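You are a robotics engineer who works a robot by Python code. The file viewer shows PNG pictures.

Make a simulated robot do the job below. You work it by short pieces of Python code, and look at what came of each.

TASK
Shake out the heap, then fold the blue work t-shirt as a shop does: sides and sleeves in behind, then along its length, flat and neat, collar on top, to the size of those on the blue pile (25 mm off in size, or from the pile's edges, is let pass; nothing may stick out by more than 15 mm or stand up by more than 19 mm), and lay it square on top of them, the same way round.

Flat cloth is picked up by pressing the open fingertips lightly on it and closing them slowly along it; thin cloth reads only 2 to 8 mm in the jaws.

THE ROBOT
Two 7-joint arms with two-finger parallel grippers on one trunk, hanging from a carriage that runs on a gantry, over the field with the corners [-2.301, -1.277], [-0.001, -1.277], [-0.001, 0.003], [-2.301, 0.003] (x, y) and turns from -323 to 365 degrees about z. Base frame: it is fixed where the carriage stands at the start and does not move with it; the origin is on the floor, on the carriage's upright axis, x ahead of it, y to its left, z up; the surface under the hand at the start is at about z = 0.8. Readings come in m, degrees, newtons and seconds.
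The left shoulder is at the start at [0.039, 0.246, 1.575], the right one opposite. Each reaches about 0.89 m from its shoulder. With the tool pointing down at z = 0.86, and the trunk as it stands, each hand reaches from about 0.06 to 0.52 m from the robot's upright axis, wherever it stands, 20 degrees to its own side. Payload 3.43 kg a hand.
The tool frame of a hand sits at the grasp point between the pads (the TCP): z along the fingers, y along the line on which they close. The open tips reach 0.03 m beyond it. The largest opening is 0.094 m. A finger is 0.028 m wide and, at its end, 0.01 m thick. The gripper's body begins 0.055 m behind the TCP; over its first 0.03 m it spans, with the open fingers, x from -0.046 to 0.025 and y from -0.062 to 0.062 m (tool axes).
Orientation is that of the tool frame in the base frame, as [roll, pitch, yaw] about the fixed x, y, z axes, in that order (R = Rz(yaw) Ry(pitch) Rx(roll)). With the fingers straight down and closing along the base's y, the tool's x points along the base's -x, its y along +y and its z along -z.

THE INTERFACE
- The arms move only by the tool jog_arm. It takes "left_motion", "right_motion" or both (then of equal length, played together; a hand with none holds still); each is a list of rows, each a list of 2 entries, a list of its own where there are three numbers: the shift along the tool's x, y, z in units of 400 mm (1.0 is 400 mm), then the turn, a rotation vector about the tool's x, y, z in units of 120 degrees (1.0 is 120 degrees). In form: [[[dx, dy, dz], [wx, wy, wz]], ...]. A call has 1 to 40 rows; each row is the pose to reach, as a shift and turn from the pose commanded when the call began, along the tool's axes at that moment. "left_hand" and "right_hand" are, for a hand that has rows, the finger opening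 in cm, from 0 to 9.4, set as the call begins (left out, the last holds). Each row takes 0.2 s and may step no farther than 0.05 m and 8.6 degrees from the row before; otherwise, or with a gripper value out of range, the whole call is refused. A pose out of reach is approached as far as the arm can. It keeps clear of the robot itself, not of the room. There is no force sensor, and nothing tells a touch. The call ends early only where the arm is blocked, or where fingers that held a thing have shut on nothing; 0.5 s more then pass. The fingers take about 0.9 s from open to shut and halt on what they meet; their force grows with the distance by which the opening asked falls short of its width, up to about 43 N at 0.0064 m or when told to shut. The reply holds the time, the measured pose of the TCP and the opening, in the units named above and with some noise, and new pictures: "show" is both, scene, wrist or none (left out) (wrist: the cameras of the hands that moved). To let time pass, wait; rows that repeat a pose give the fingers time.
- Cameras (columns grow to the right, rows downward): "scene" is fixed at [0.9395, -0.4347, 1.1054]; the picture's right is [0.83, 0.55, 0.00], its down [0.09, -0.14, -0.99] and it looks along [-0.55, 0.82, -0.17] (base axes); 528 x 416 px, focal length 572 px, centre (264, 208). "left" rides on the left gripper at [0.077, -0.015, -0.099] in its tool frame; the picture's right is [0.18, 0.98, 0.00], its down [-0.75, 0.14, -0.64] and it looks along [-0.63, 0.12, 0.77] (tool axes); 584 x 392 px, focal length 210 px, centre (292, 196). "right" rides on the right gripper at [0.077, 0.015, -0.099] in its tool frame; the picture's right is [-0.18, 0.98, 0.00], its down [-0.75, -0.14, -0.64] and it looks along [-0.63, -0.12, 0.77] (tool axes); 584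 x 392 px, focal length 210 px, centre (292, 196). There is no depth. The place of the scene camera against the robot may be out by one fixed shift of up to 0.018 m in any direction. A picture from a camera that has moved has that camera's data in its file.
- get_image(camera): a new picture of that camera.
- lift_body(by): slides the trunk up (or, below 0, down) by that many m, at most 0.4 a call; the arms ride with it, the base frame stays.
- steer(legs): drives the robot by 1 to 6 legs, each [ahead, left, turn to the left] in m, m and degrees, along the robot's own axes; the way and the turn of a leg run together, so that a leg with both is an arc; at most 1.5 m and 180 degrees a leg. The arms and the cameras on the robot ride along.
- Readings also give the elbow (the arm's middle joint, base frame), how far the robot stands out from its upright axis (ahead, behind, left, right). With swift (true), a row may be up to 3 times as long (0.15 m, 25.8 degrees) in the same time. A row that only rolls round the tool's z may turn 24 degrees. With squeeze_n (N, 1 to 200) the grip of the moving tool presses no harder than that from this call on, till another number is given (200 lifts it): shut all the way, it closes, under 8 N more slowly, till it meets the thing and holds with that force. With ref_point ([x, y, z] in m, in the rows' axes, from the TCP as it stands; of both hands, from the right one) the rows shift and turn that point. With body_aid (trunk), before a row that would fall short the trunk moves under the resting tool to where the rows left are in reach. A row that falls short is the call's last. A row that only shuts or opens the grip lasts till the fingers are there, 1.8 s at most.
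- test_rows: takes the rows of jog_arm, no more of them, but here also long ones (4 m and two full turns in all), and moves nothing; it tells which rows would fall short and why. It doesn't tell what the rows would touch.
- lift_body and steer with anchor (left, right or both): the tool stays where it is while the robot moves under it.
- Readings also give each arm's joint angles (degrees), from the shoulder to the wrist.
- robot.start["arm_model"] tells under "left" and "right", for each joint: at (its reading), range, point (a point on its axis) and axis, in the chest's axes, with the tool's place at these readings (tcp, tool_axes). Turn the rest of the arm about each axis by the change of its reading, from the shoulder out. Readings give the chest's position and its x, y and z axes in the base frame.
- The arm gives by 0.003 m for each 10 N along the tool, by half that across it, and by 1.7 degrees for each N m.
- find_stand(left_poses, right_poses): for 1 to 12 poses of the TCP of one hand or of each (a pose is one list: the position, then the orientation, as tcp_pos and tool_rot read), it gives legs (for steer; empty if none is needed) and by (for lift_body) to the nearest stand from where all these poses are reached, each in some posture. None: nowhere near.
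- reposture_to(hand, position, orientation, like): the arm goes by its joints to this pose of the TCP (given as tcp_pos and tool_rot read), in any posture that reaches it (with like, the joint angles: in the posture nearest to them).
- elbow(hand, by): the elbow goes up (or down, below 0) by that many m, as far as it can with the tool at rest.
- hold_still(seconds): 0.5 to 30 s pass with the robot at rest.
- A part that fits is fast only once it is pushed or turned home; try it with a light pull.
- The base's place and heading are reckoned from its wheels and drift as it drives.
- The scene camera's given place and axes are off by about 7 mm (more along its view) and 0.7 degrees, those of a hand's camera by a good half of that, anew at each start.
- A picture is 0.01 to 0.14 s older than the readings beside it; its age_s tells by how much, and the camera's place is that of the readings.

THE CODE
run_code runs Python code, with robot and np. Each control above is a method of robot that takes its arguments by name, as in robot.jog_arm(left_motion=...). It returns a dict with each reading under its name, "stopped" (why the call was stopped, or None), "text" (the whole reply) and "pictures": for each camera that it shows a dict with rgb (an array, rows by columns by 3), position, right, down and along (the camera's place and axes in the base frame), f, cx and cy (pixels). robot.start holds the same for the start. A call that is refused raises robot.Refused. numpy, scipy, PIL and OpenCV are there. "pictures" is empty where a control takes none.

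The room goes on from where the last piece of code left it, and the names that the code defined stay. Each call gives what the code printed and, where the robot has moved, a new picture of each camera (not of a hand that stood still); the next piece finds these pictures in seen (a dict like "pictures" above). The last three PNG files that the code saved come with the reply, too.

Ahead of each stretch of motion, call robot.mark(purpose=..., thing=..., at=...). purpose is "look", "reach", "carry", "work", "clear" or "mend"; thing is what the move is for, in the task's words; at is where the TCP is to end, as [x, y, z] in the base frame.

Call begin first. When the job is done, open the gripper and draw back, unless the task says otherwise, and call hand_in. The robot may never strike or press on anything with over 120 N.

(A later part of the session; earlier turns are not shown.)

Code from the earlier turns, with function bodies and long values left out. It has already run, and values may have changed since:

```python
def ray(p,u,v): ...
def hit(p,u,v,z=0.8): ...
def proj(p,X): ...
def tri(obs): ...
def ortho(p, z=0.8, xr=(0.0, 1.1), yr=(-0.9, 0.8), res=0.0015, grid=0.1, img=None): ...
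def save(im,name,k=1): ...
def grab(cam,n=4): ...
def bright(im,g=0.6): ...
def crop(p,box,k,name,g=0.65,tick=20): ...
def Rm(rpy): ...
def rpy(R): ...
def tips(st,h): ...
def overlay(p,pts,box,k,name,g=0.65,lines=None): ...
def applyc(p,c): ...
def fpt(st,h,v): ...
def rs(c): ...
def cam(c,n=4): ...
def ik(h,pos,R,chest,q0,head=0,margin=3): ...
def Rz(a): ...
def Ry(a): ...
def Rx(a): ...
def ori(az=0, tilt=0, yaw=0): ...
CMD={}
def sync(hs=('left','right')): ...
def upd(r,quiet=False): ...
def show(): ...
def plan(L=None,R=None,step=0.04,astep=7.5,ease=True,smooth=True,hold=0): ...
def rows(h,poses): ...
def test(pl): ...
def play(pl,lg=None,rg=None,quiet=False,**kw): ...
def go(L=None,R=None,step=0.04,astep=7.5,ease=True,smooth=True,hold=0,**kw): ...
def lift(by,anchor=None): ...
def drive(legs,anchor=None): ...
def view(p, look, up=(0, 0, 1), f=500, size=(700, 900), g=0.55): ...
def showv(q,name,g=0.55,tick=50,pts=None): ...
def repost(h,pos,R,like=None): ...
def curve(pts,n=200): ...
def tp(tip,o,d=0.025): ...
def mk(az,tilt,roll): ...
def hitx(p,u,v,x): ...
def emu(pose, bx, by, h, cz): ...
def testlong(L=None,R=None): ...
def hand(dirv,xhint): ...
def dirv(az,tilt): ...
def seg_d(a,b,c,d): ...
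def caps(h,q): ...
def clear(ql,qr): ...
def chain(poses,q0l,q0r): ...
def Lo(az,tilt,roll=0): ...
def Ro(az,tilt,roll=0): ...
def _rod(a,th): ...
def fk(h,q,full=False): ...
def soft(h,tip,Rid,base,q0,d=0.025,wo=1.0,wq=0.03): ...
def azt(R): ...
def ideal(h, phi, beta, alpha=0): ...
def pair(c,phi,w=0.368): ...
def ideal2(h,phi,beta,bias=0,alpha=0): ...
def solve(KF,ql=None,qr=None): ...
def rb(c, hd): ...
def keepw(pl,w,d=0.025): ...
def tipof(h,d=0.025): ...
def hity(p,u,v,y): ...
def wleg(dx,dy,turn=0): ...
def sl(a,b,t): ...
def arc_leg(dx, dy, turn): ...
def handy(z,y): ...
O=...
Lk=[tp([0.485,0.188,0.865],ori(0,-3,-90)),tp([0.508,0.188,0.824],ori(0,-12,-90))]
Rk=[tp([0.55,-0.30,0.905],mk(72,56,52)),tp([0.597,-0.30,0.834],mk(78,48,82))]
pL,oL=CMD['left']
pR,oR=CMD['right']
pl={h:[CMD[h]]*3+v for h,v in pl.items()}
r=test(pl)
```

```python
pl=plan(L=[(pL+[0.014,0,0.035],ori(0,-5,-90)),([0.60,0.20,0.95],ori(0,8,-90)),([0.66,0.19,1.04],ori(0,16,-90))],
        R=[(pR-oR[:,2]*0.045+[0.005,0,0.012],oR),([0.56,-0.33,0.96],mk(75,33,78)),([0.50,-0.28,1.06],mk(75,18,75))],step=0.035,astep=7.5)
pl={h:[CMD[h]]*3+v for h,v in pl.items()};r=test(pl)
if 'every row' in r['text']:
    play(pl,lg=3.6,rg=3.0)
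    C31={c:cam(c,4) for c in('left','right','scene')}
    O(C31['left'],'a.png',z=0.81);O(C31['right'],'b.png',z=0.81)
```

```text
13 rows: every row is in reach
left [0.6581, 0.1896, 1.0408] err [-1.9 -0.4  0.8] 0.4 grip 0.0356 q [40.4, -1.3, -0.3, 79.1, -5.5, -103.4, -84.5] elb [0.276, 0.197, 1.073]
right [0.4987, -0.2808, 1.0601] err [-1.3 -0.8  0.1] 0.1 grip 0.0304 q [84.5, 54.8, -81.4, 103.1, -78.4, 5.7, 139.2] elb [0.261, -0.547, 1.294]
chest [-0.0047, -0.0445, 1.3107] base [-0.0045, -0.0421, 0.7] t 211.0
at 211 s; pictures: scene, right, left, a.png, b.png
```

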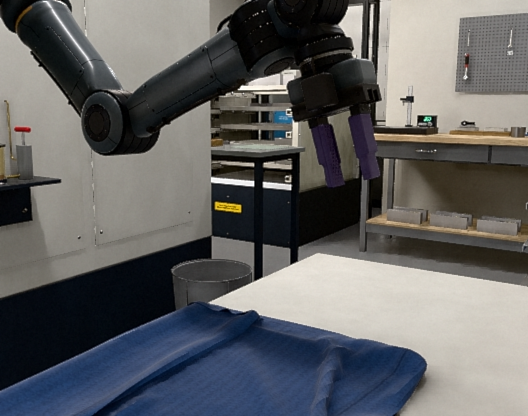

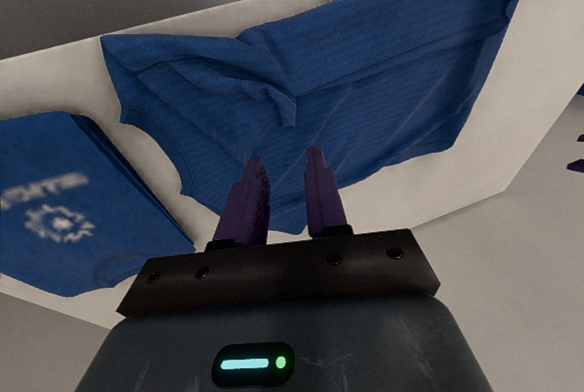

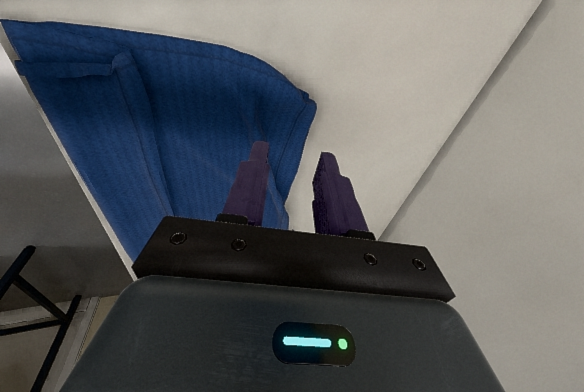

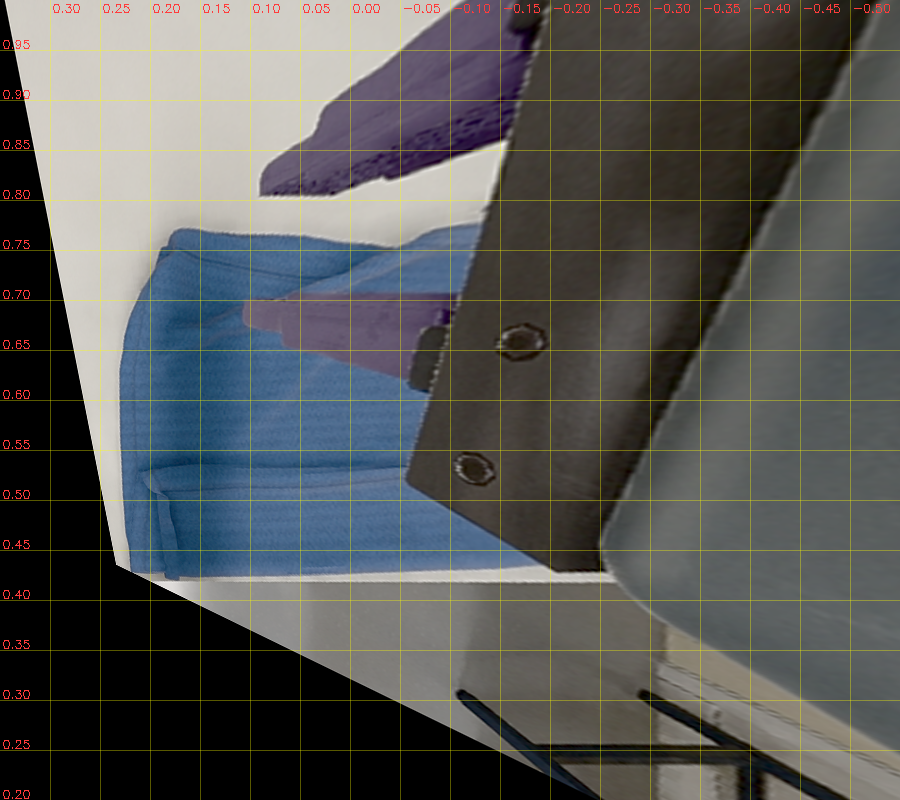

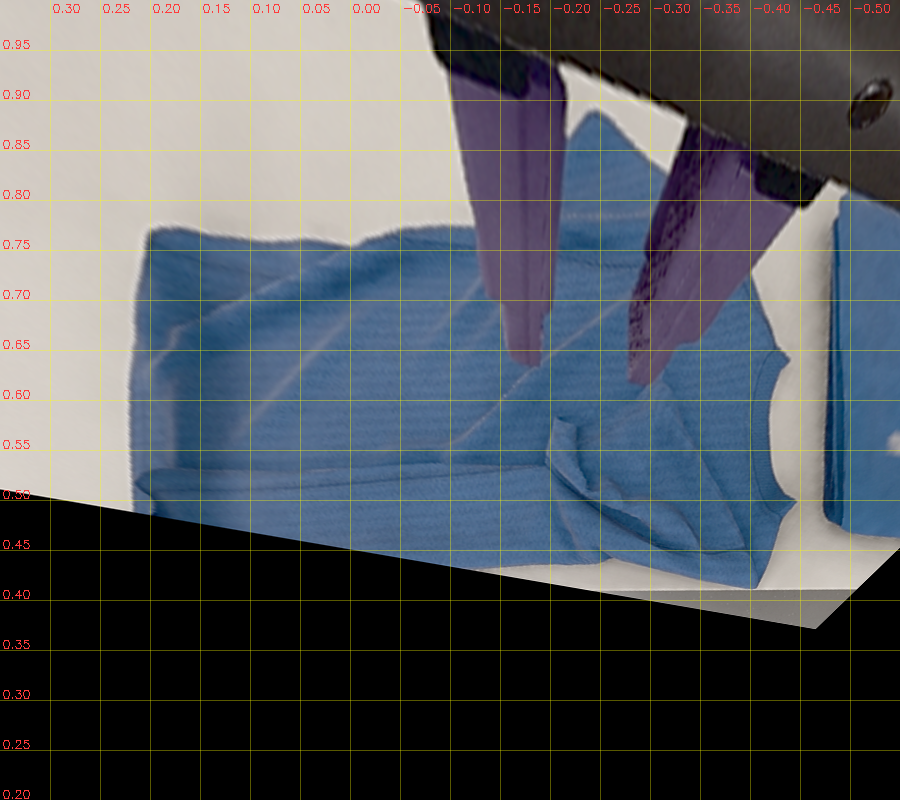

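```python
C31={c:cam(c,8) for c in('left','right','scene')}
O(C31['right'],'a.png',xr=(0.38,0.72),yr=(-0.48,-0.05),res=0.0004,z=0.812,g=0.45,grid=None)
O(C31['left'],'b.png',xr=(0.38,0.82),yr=(-0.05,0.28),res=0.00045,z=0.81,g=0.45,grid=None)
crop(C31['scene'],(0,280,440,416),3,'c.png',g=0.5)
```

```text
at 211 s; pictures: a.png, b.png, c.png
```

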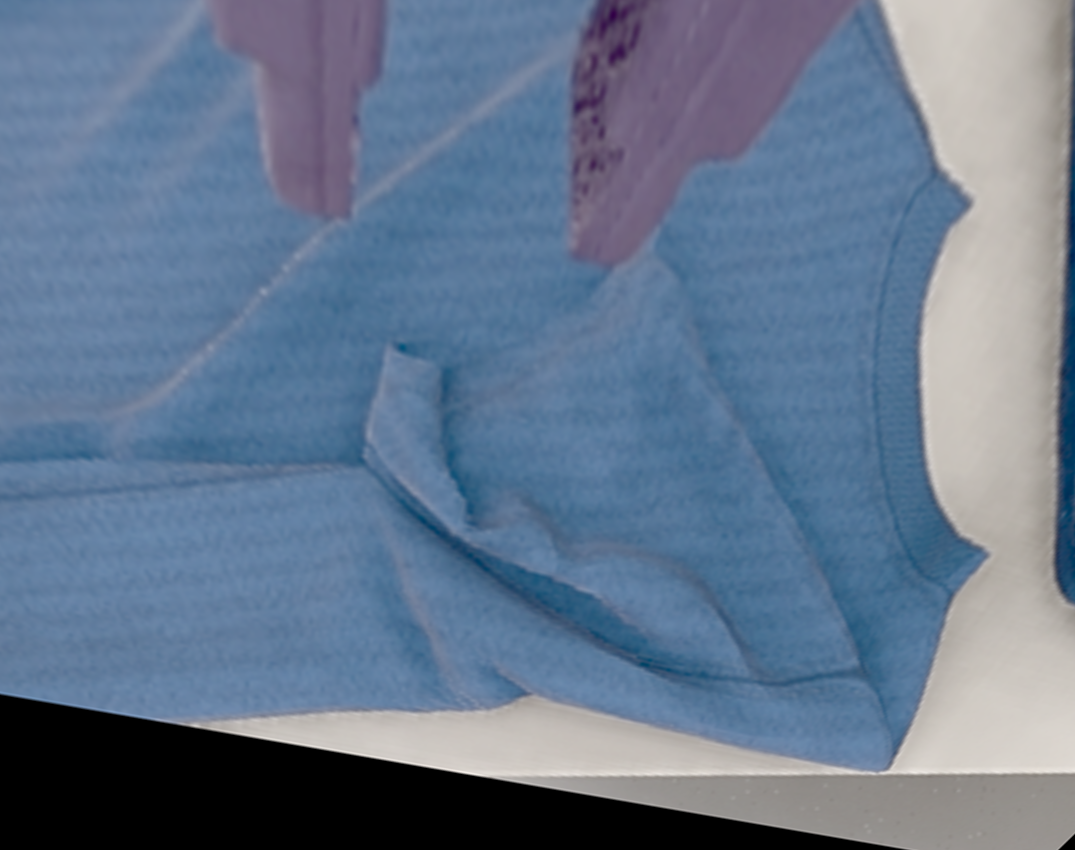

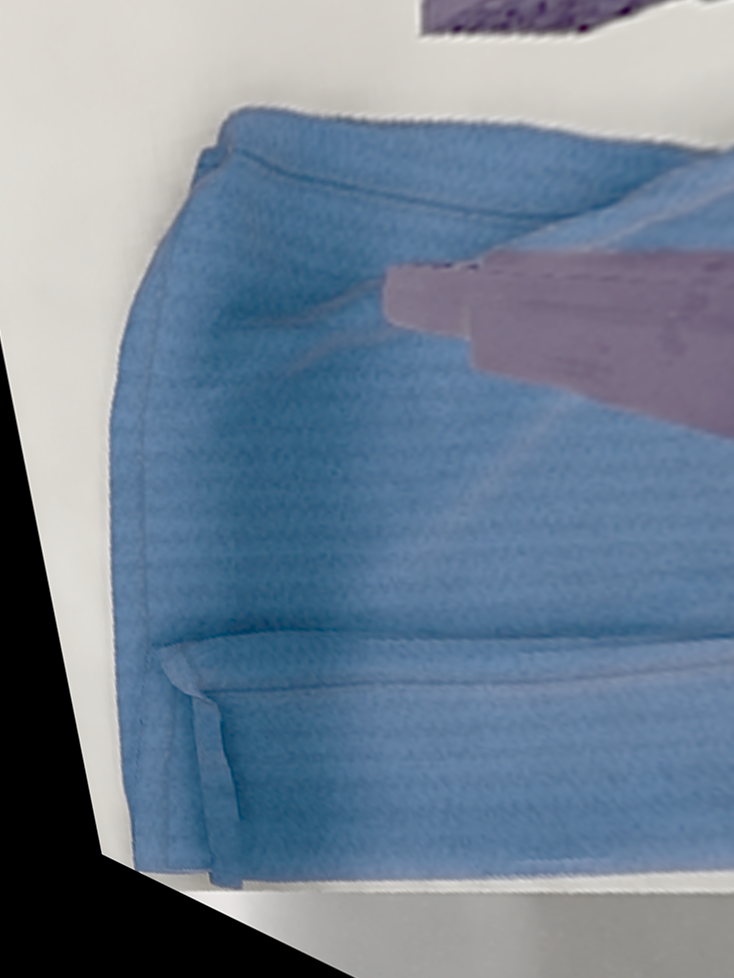

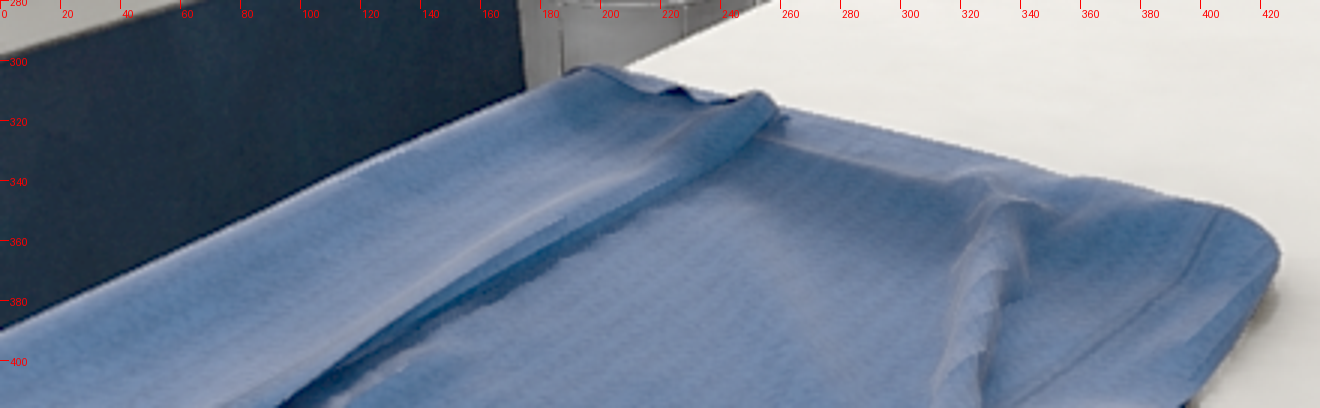

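```python
robot.mark(purpose='mend',thing='pleat in the near sleeve',at=[0.602,-0.305,0.838])
oS=ori(0,0,-12)
pl=plan(R=[([0.56,-0.295,0.96],mk(75,9,81)),([0.595,-0.303,0.885],oS)],step=0.035);r=test(pl)
if 'every row' in r['text']:
    play(pl,rg=4.4)
    C32=cam('right',8)
    O(C32,'a.png',xr=(0.52,0.72),yr=(-0.42,-0.15),res=0.00025,z=0.81,g=0.45,grid=0.05)
    O(C31['right'],'b.png',xr=(0.52,0.72),yr=(-0.42,-0.15),res=0.00025,z=0.81,g=0.45,grid=0.05)
```

```text
7 rows: every row is in reach
left [0.6582, 0.1899, 1.0406] err [-1.8 -0.1  0.6] 0.4 grip 0.0356 q [40.6, -1.4, -0.3, 79.2, -5.5, -103.8, -84.5] elb [0.277, 0.197, 1.071]
right [0.5947, -0.3025, 0.8859] err [-0.3  0.5  0.9] 0.3 grip 0.0444 q [80.1, 27.1, -102.7, 57.3, -70.8, 1.8, 133.7] elb [0.349, -0.414, 1.246]
chest [-0.0046, -0.0443, 1.3072] base [-0.0045, -0.0421, 0.7] t 212.9
at 213 s; pictures: scene, right, a.png, b.png
```

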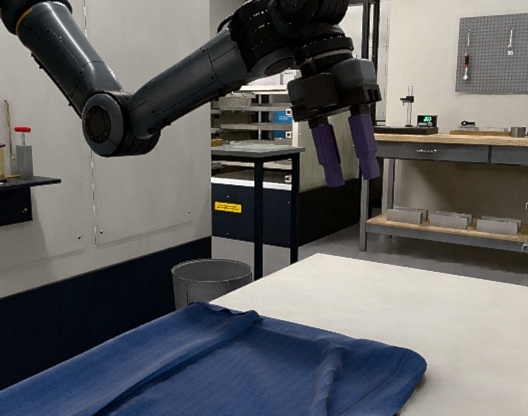

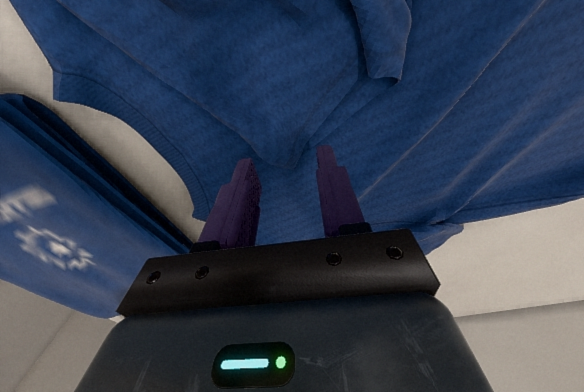

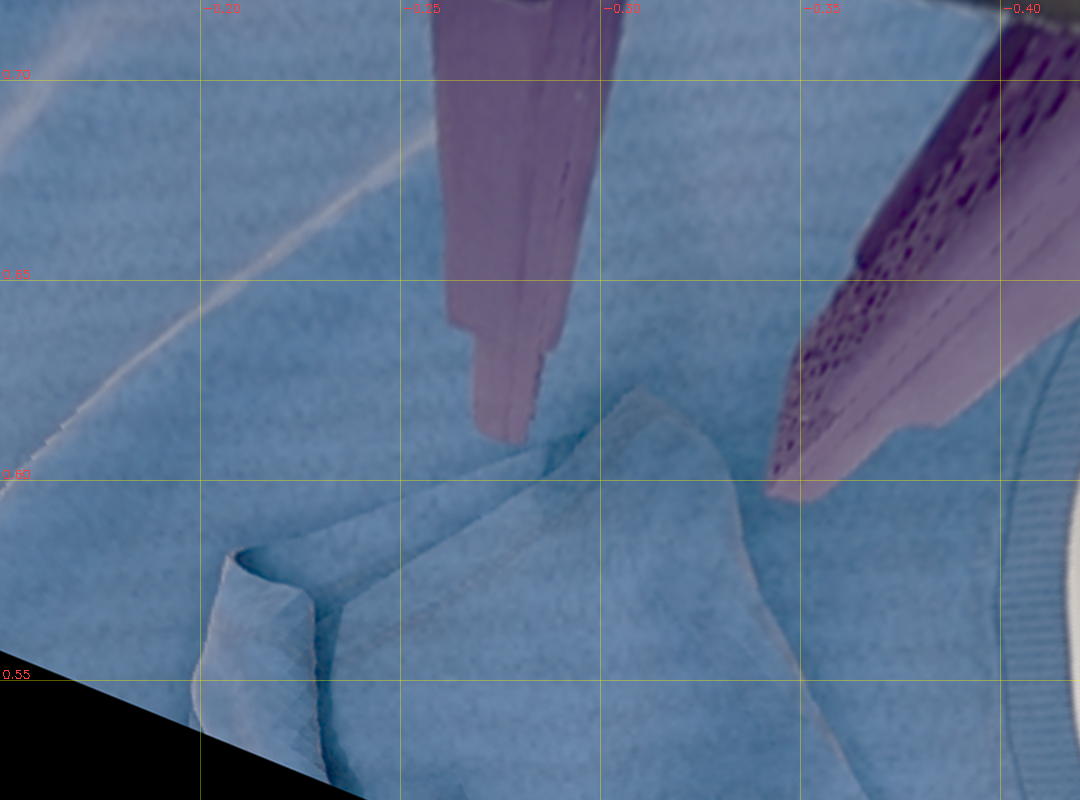

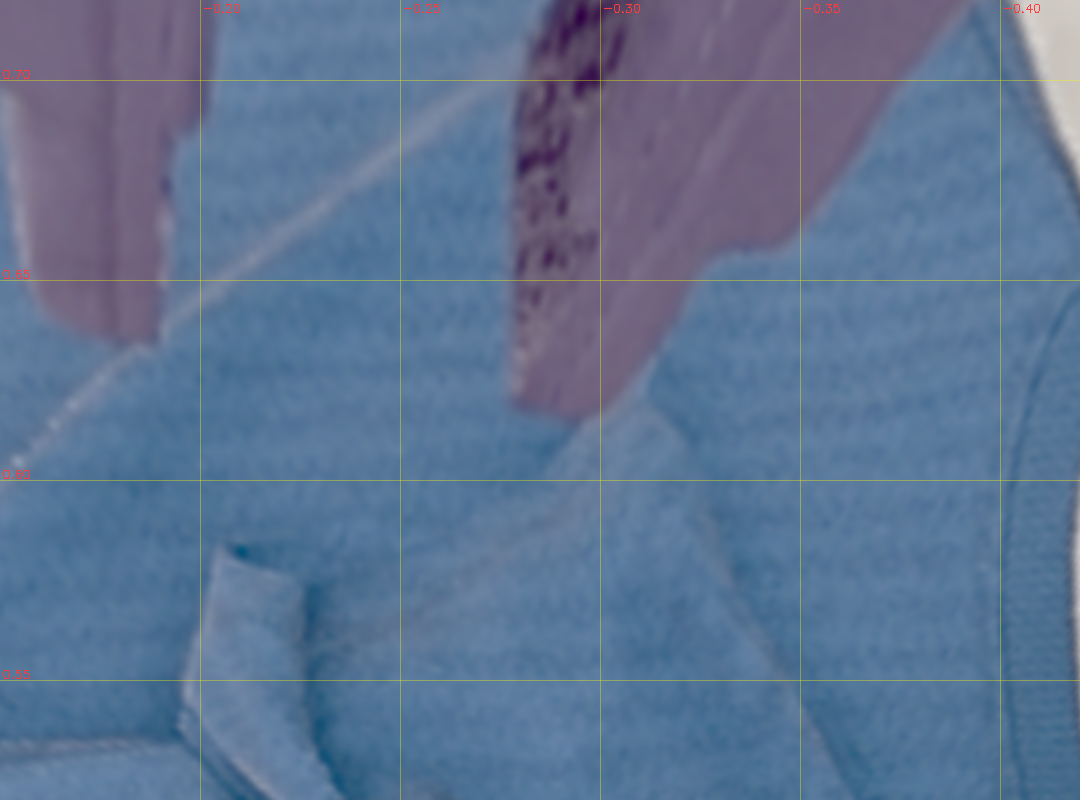

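```python
go(R=[([0.606,-0.3075,0.8365],oS)],step=0.02)
go(R=[(None,None)],rg=0)
go(R=[([0.608,-0.309,0.858],oS)],step=0.012)
C33=cam('right',4);crop(C33,(130,0,450,240),3.5,'a.png',g=0.5)
```

```text
left [0.6582, 0.1898, 1.0406] err [-1.8 -0.2  0.6] 0.4 grip 0.0356 q [40.6, -1.4, -0.3, 79.2, -5.5, -103.8, -84.5] elb [0.277, 0.197, 1.071]
right [0.6052, -0.3074, 0.837] err [-0.8  0.1  0.5] 0.4 grip 0.0444 q [75.3, 21.3, -104.7, 44.3, -66.1, 4.4, 128.0] elb [0.353, -0.382, 1.217]
chest [-0.0047, -0.0445, 1.3072] base [-0.0045, -0.0421, 0.7] t 214.1
left [0.6581, 0.1898, 1.0405] err [-1.9 -0.2  0.5] 0.4 grip 0.0356 q [40.6, -1.4, -0.3, 79.2, -5.5, -103.8, -84.5] elb [0.277, 0.197, 1.071]
right [0.6051, -0.3071, 0.837] err [-0.9  0.4  0.5] 0.4 grip 0.0033 q [75.3, 21.3, -104.7, 44.4, -66.1, 4.4, 128.0] elb [0.353, -0.382, 1.217]
chest [-0.0047, -0.0444, 1.3072] base [-0.0045, -0.0421, 0.7] t 215.8
left [0.6581, 0.1897, 1.0405] err [-1.9 -0.3  0.5] 0.3 grip 0.0356 q [40.6, -1.4, -0.3, 79.2, -5.5, -103.8, -84.5] elb [0.277, 0.196, 1.0711]
right [0.6076, -0.309, 0.859] err [-0.4  0.   1. ] 0.3 grip 0.0033 q [77.3, 22.9, -103.5, 47.1, -68.4, 3.7, 128.6] elb [0.353, -0.391, 1.229]
chest [-0.0047, -0.0444, 1.3072] base [-0.0045, -0.0421, 0.7] t 216.8
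at 217 s; pictures: scene, right, a.png
```

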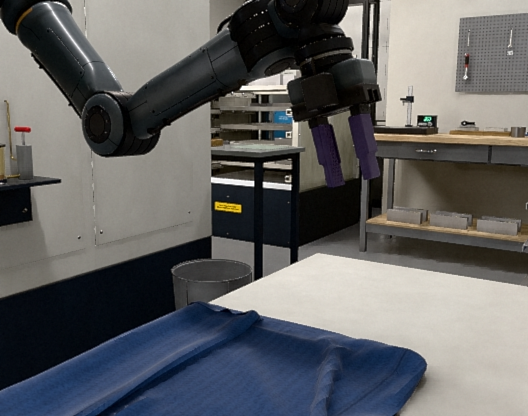

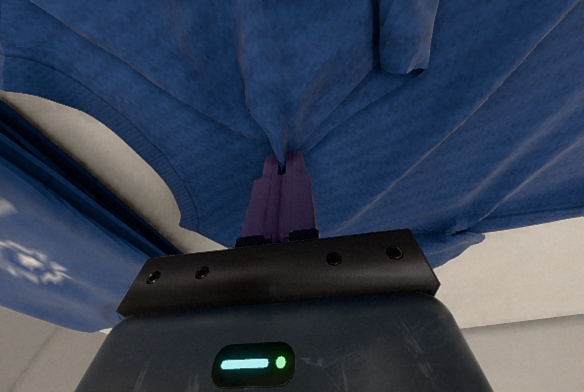

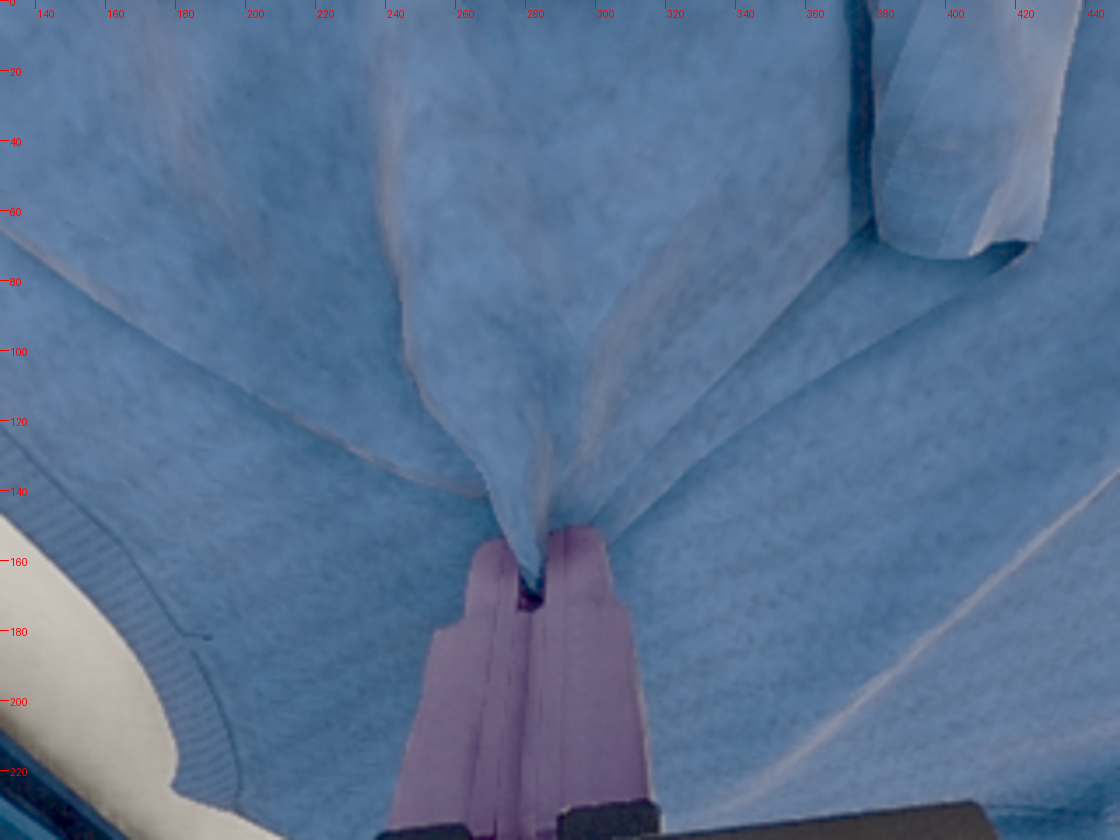

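```python
pl=plan(R=[([0.63,-0.33,0.875],ori(0,3,-14)),([0.655,-0.343,0.865],ori(0,5,-18)),([0.662,-0.343,0.845],ori(0,6,-18))],step=0.015);r=test(pl)
if 'every row' in r['text']:
    play(pl)
    C34=cam('right',4);O(C34,'a.png',xr=(0.45,0.9),yr=(-0.5,-0.05),res=0.0005,z=0.81,g=0.45,grid=0.05)
```

```text
7 rows: every row is in reach
left [0.658, 0.1901, 1.0403] err [-2.   0.1  0.3] 0.4 grip 0.0356 q [40.6, -1.4, -0.3, 79.2, -5.5, -103.8, -84.5] elb [0.277, 0.197, 1.07]
right [0.6611, -0.3423, 0.8462] err [-0.9  0.7  1.2] 0.3 grip 0.0033 q [74.4, 13.2, -107.3, 21.1, -61.6, 11.6, 122.7] elb [0.36, -0.335, 1.208]
chest [-0.0048, -0.0442, 1.307] base [-0.0045, -0.0421, 0.7] t 218.9
at 219 s; pictures: scene, right, a.png
```

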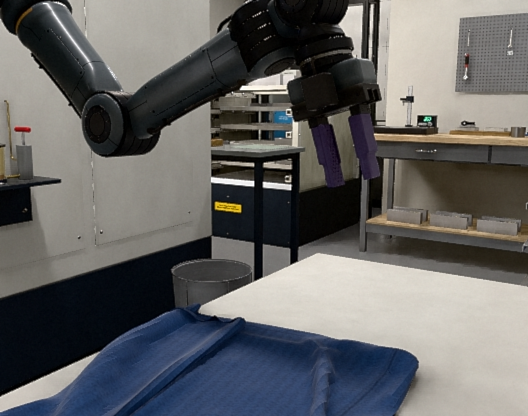

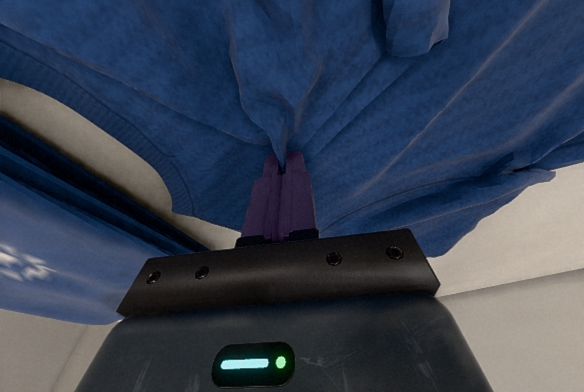

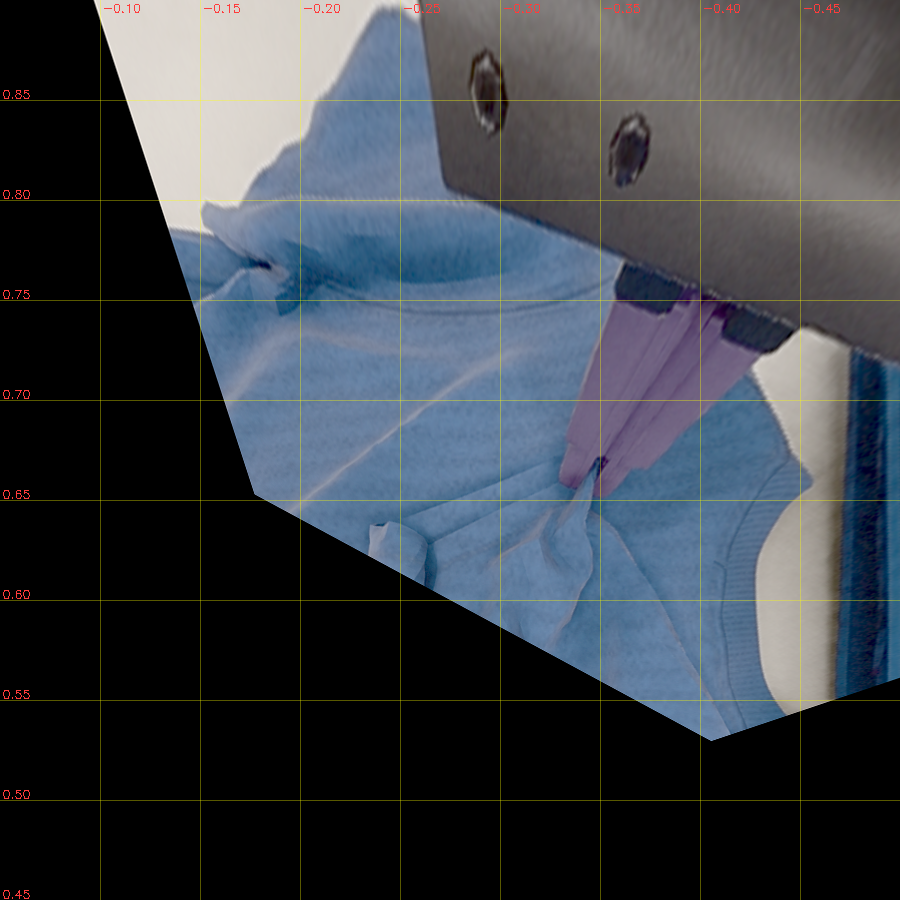

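```python
C34={c:cam(c,6) for c in('left','right','scene')}
O(C34['left'],'a.png',xr=(0.38,0.85),yr=(-0.25,0.28),res=0.0006,z=0.81,g=0.45)
crop(C34['scene'],(0,280,440,416),3,'b.png',g=0.5)
crop(C34['right'],(200,0,584,200),3.2,'c.png',g=0.45)
```

```text
at 219 s; pictures: a.png, b.png, c.png
```

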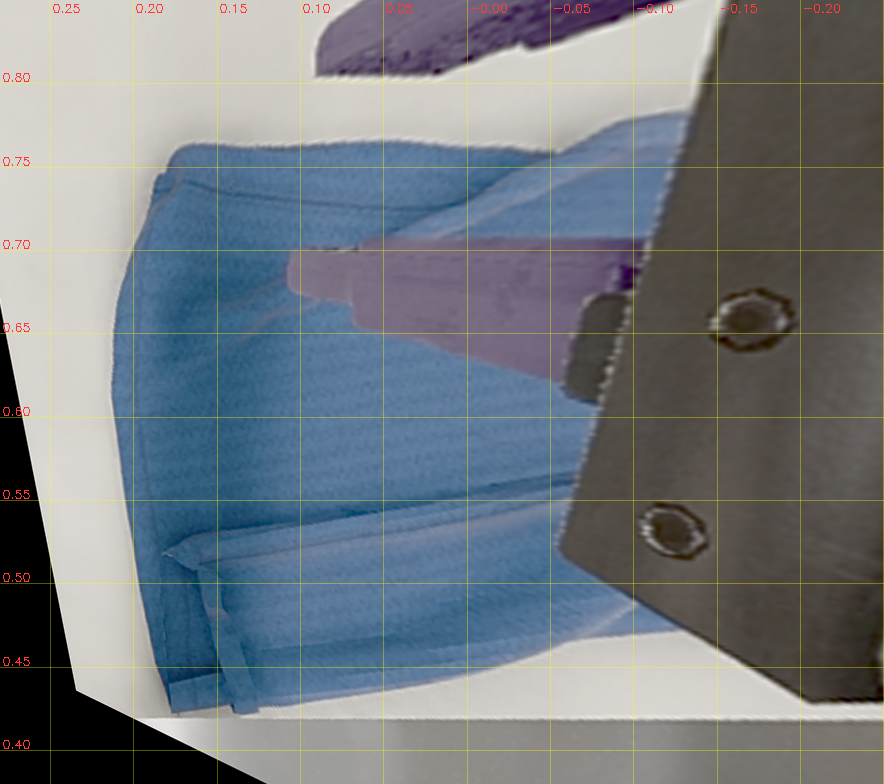

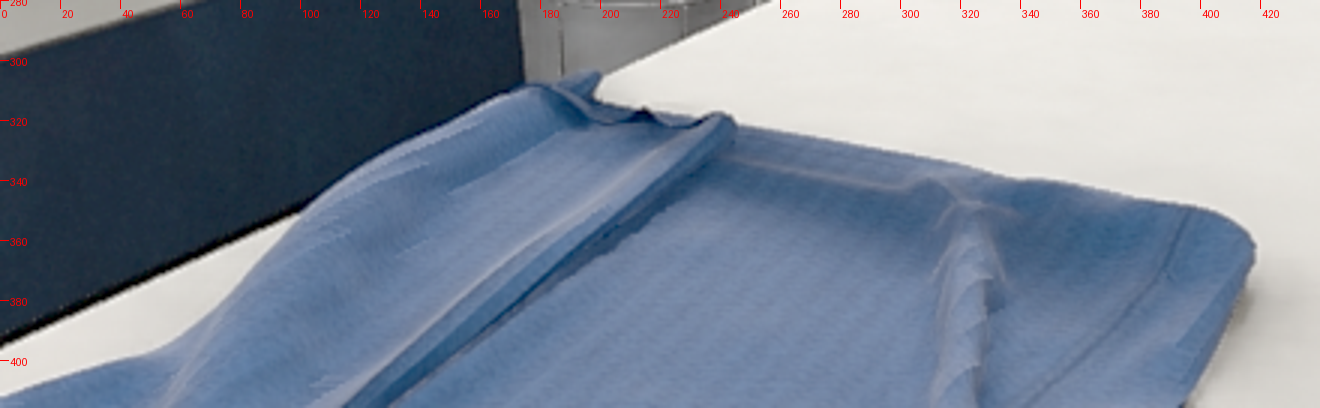

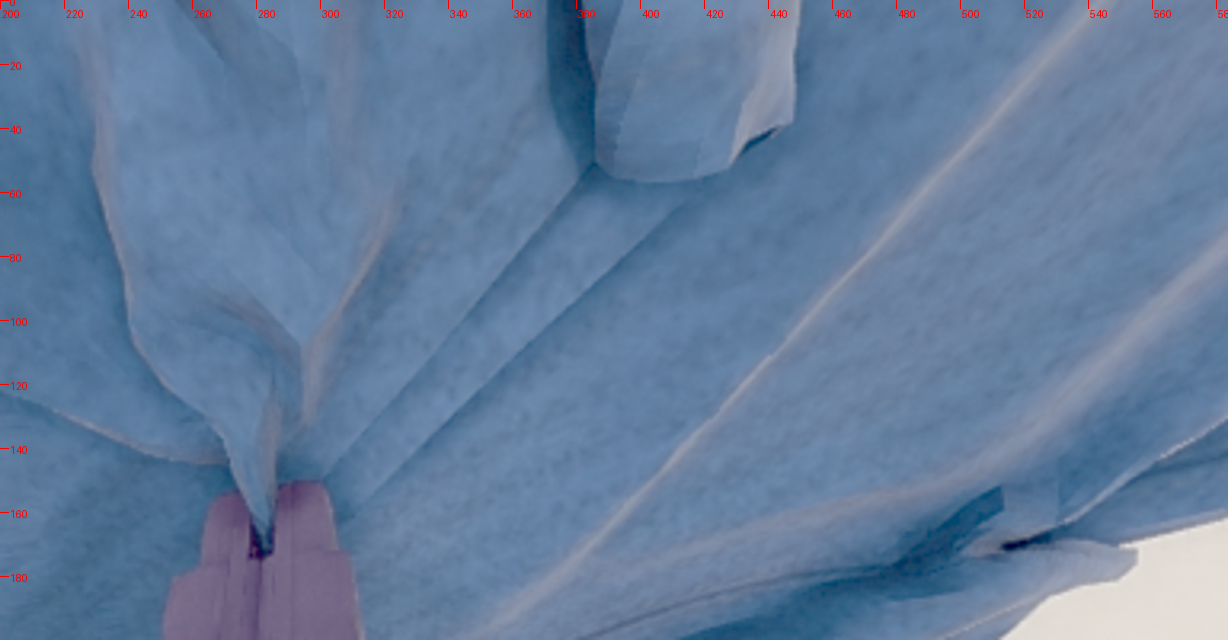

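```python
robot.mark(purpose='mend',thing='bowed near fold of the t-shirt',at=[0.522,0.15,0.838])
oH=ori(0,0,-86)
pl=plan(L=[([0.57,0.165,0.93],ori(0,8,-88)),([0.524,0.150,0.87],ori(0,2,-86)),([0.522,0.150,0.838],oH)],step=0.03);r=test(pl)
if 'every row' in r['text']:
    play(pl,lg=3.8)
    Ca=cam('left',3);crop(Ca,(150,60,450,240),3.5,'a.png',g=0.5)
    go(L=[(None,None)],lg=0,quiet=True)
    go(L=[([0.518,0.151,0.858],oH)],step=0.012)
    Cb=cam('left',3);crop(Cb,(150,60,450,240),3.5,'b.png',g=0.5)
```

```text
10 rows: every row is in reach
left [0.5207, 0.1499, 0.8382] err [-1.3 -0.1  0.2] 0.4 grip 0.0345 q [17.0, -2.2, -5.3, 83.4, -4.8, -100.4, -76.3] elb [0.162, 0.187, 0.993]
right [0.6611, -0.3425, 0.8465] err [-0.9  0.5  1.5] 0.3 grip 0.0033 q [74.3, 13.4, -106.5, 21.3, -61.7, 10.9, 122.3] elb [0.36, -0.336, 1.208]
chest [-0.0047, -0.0444, 1.3073] base [-0.0045, -0.0421, 0.7] t 222.3
left [0.5168, 0.1507, 0.8579] err [-1.2 -0.3 -0.1] 0.4 grip 0.0026 q [16.7, -2.5, -5.0, 86.9, -5.0, -103.7, -76.4] elb [0.16, 0.186, 0.992]
right [0.6609, -0.3426, 0.8464] err [-1.1  0.4  1.4] 0.3 grip 0.0033 q [74.3, 13.5, -106.4, 21.4, -61.7, 10.8, 122.3] elb [0.36, -0.337, 1.208]
chest [-0.0047, -0.0444, 1.3073] base [-0.0045, -0.0421, 0.7] t 224.7
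at 225 s; pictures: scene, left, a.png, b.png
```

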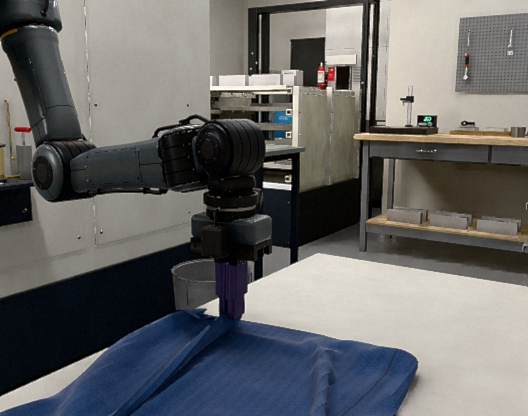

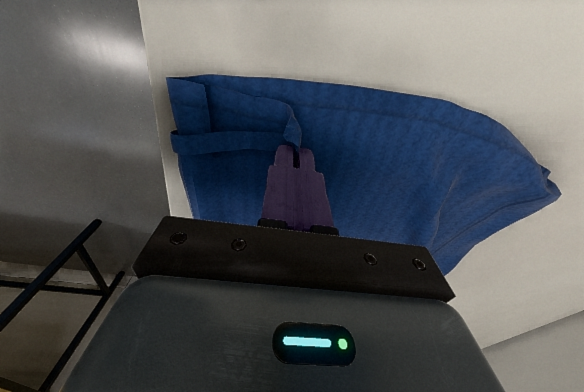

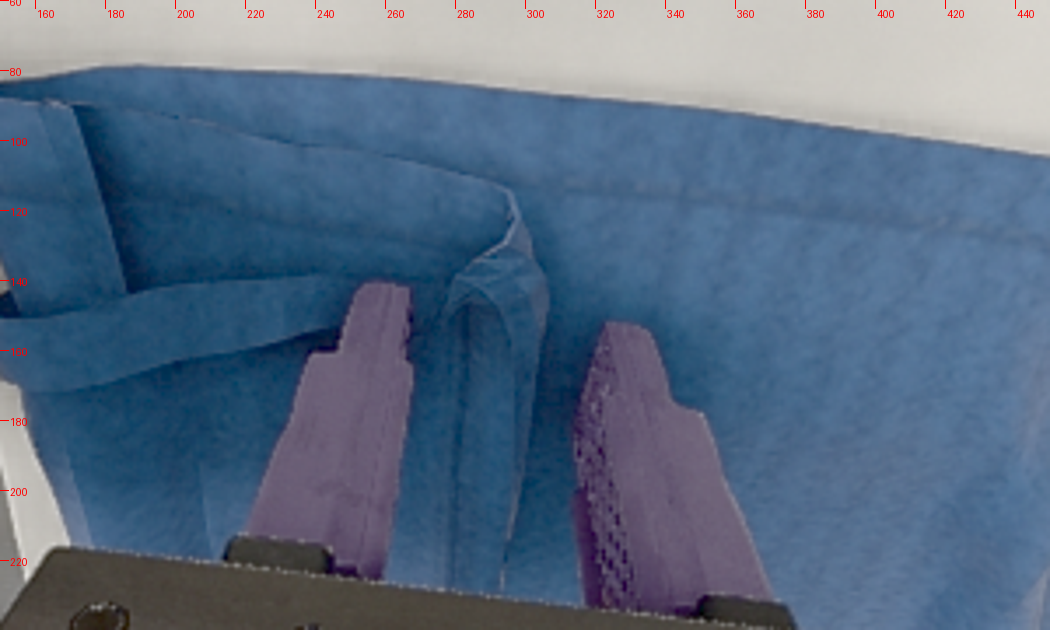

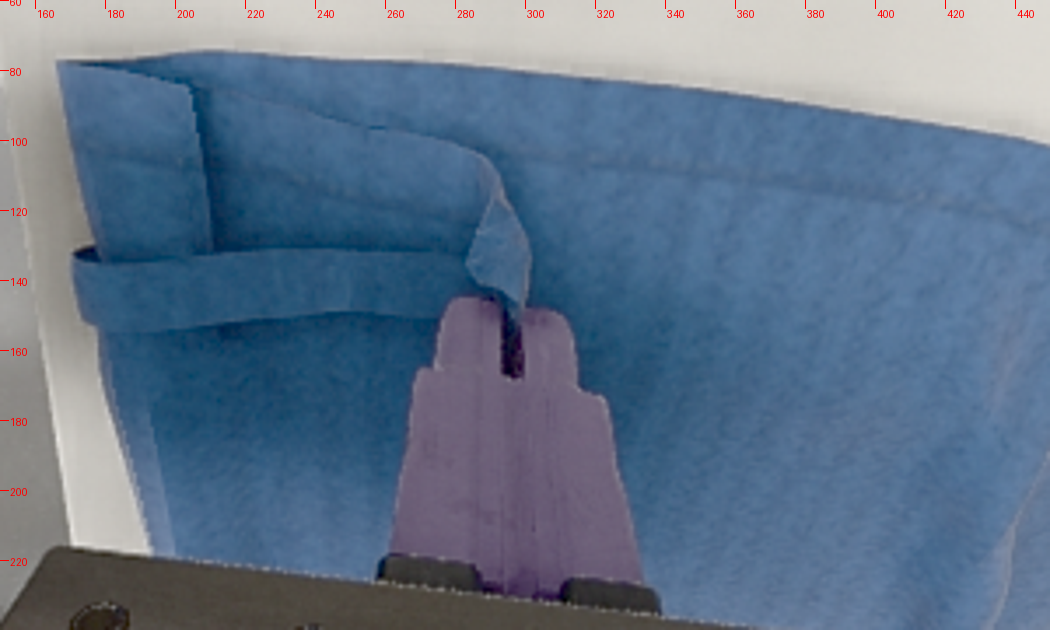

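```python
Lk=[tp([0.485,0.158,0.872],ori(0,3,-87)),tp([0.42,0.168,0.898],ori(0,9,-88)),tp([0.355,0.182,0.872],ori(0,17,-90)),tp([0.313,0.195,0.83],ori(0,25,-90))]
Rk=[tp([0.585,-0.315,0.915],mk(10,15,18)),tp([0.43,-0.295,0.985],mk(25,28,25)),tp([0.295,-0.28,0.93],mk(30,42,25)),tp([0.218,-0.268,0.838],mk(30,52,25))]
pl=plan(L=Lk,R=Rk,step=0.028,astep=7);r=test(pl)
if 'every row' in r['text']:
    play(pl)
    C35={c:cam(c,4) for c in('left','right','scene')}
    O(C35['right'],'a.png',z=0.803,xr=(0.2,1.0),yr=(-0.65,0.35));O(C35['scene'],'b.png',z=0.806,xr=(0.3,0.9),yr=(-0.15,0.35),res=0.0008)
    V35=view(C35['right'],[0.42,-0.25,0.8],f=600,size=(1100,600));showv(V35,'c.png',g=0.45)
```

```text
22 rows: right hand would fall short: row 15, 16, 17, 18, 19, 20, 21, 22 (row 15: joint 4 at its end (1 is at the shoulder); short by 0.027 m and 2.0 degrees; another posture of the arm reaches the last pose; with body_aid the robot looks for a place from which the rows are in reach)
at 225 s; pictures: scene
```

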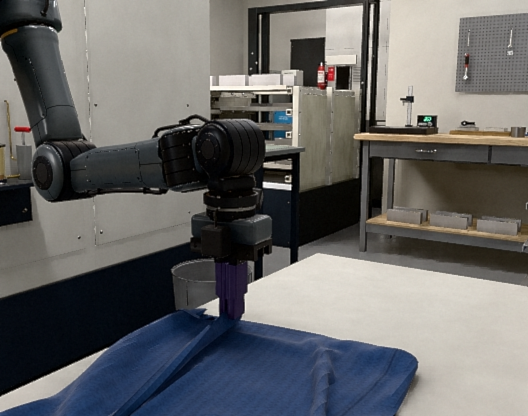

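```python
for a1,a2 in((60,55),(72,68)):
    Rk=[tp([0.585,-0.315,0.91],mk(45,16,55)),tp([0.43,-0.295,0.97],mk(a1,35,a1)),tp([0.295,-0.28,0.91],mk(a1,50,a1)),tp([0.218,-0.268,0.835],mk(a2,58,a2))]
    pl=plan(L=Lk,R=Rk,step=0.028,astep=7);r=test(pl)
    if 'every row' in r['text']:
        play(pl)
        C35={c:cam(c,4) for c in('left','right','scene')}
        O(C35['right'],'a.png',z=0.803,xr=(0.2,1.0),yr=(-0.65,0.35));O(C35['scene'],'b.png',z=0.806,xr=(0.3,0.9),yr=(-0.15,0.35),res=0.0008)
        V35=view(C35['right'],[0.42,-0.2,0.8],f=500,size=(1100,600));showv(V35,'c.png',g=0.45)
        break
```

```text
22 rows: every row is in reach
left [0.3013, 0.1945, 0.8523] err [-1.1 -0.5 -0.4] 0.3 grip 0.0026 q [-35.3, 12.4, -6.0, 132.6, -2.7, -71.4, -74.3] elb [-0.134, 0.27, 1.018]
right [0.2049, -0.2855, 0.8475] err [-0.9 -0.1 -0.7] 0.2 grip 0.0033 q [34.9, 81.6, -121.6, 122.6, 31.1, 8.4, 87.1] elb [0.072, -0.621, 1.2351]
chest [-0.0045, -0.0441, 1.3065] base [-0.0045, -0.0421, 0.7] t 229.5
at 230 s; pictures: scene, right, left, a.png, b.png, c.png
```

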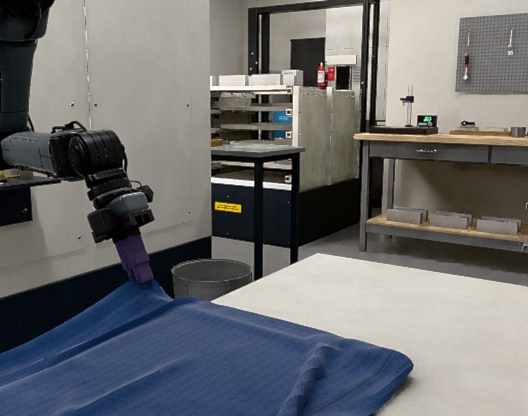

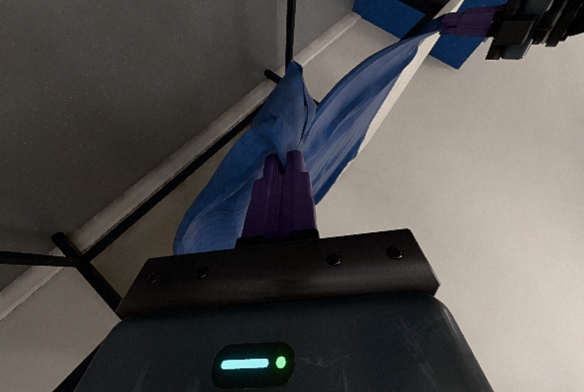

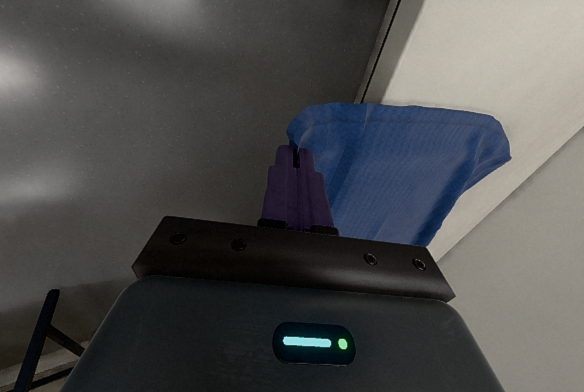

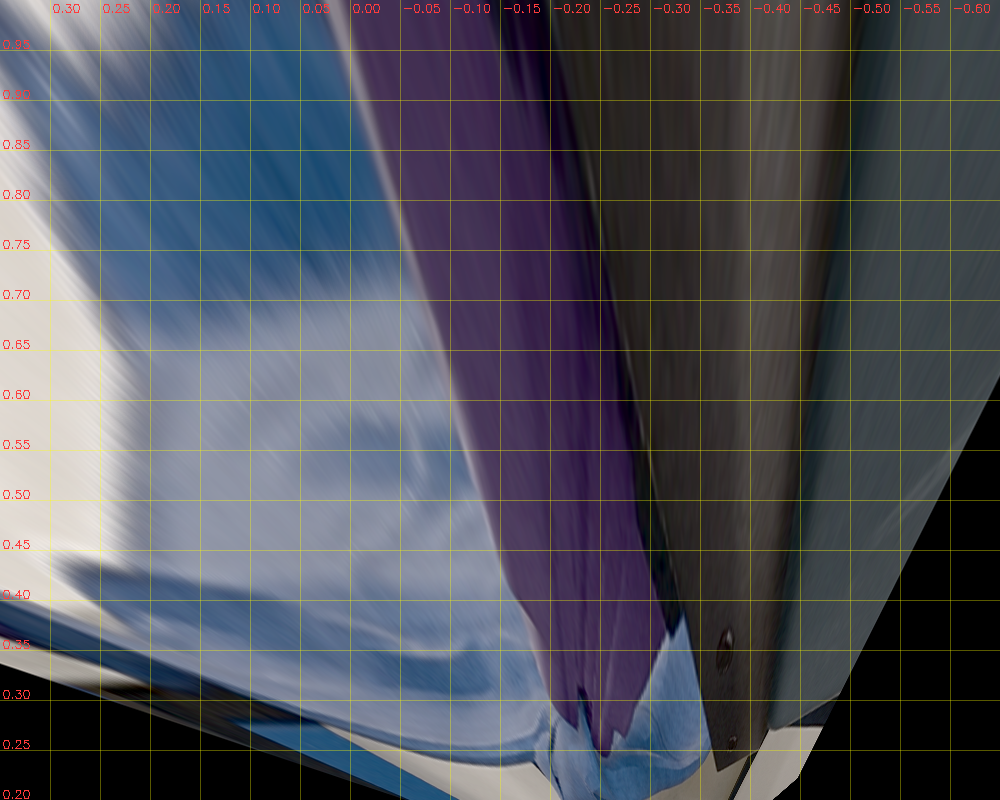

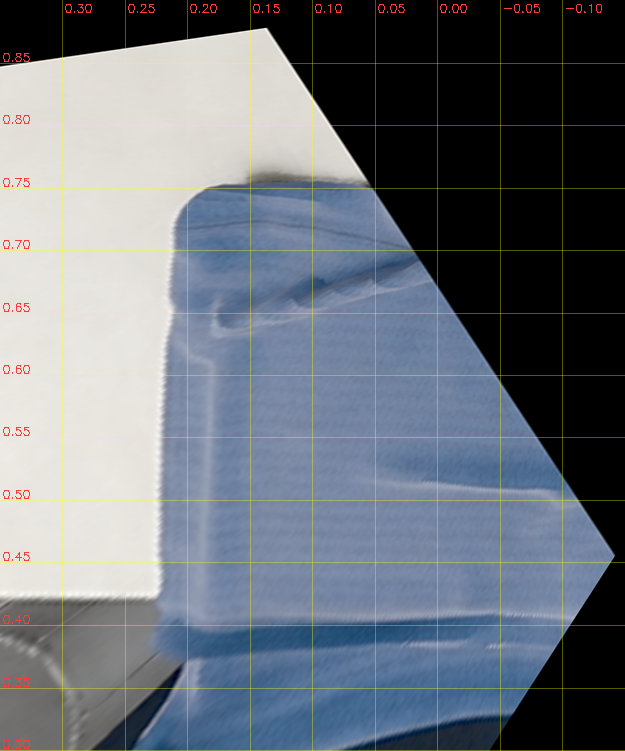

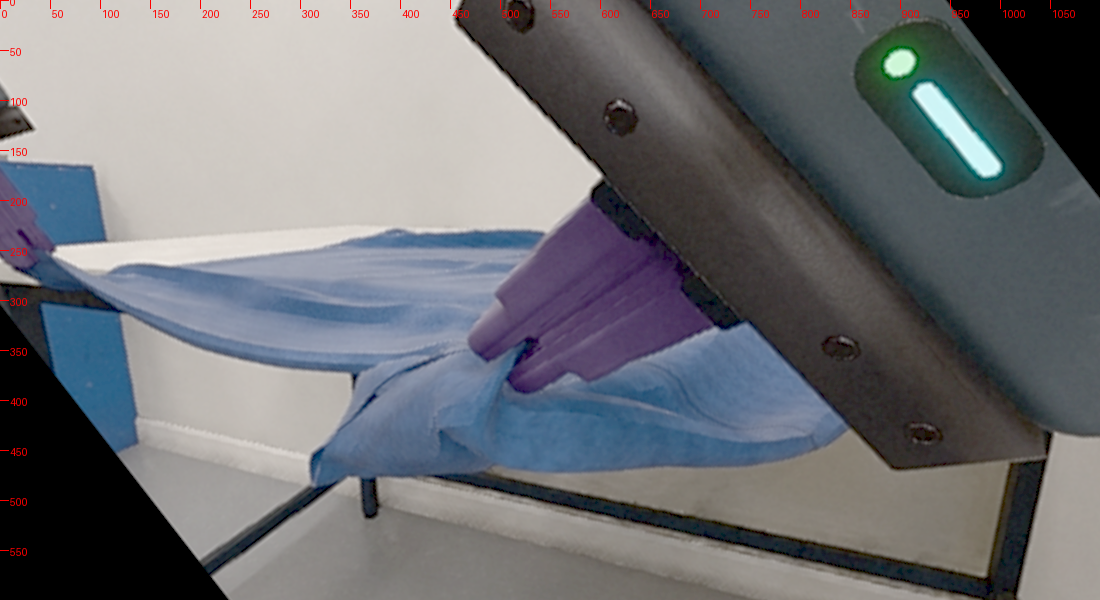

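```python
Lk=[tp([0.345,0.196,0.872],ori(0,19,-90)),tp([0.41,0.197,0.897],ori(0,8,-90))]
Rk=[tp([0.275,-0.268,0.92],mk(62,48,62)),tp([0.41,-0.268,0.985],mk(60,25,60))]
pl=plan(L=Lk,R=Rk,step=0.025,astep=7);r=test(pl)
if 'every row' in r['text']:
    play(pl)
    C36={c:cam(c,4) for c in('left','right','scene')}
    O(C36['right'],'a.png',z=0.804,xr=(0.3,1.0),yr=(-0.65,0.35));O(C36['left'],'b.png',z=0.806,xr=(0.3,0.9),yr=(-0.15,0.35),res=0.0008)
```

```text
12 rows: every row is in reach
left [0.4049, 0.1962, 0.9218] err [-1.6 -0.8  0. ] 0.1 grip 0.0026 q [-3.2, -3.3, 1.9, 121.2, -8.4, -110.0, -85.3] elb [0.045, 0.184, 0.968]
right [0.4034, -0.278, 1.0081] err [-1.3 -0.9  0.4] 0.2 grip 0.0033 q [73.4, 71.6, -82.8, 127.6, -61.1, -6.7, 142.2] elb [0.173, -0.6, 1.273]
chest [-0.0049, -0.0445, 1.3078] base [-0.0045, -0.0421, 0.7] t 232.7
at 233 s; pictures: scene, right, left, a.png, b.png
```

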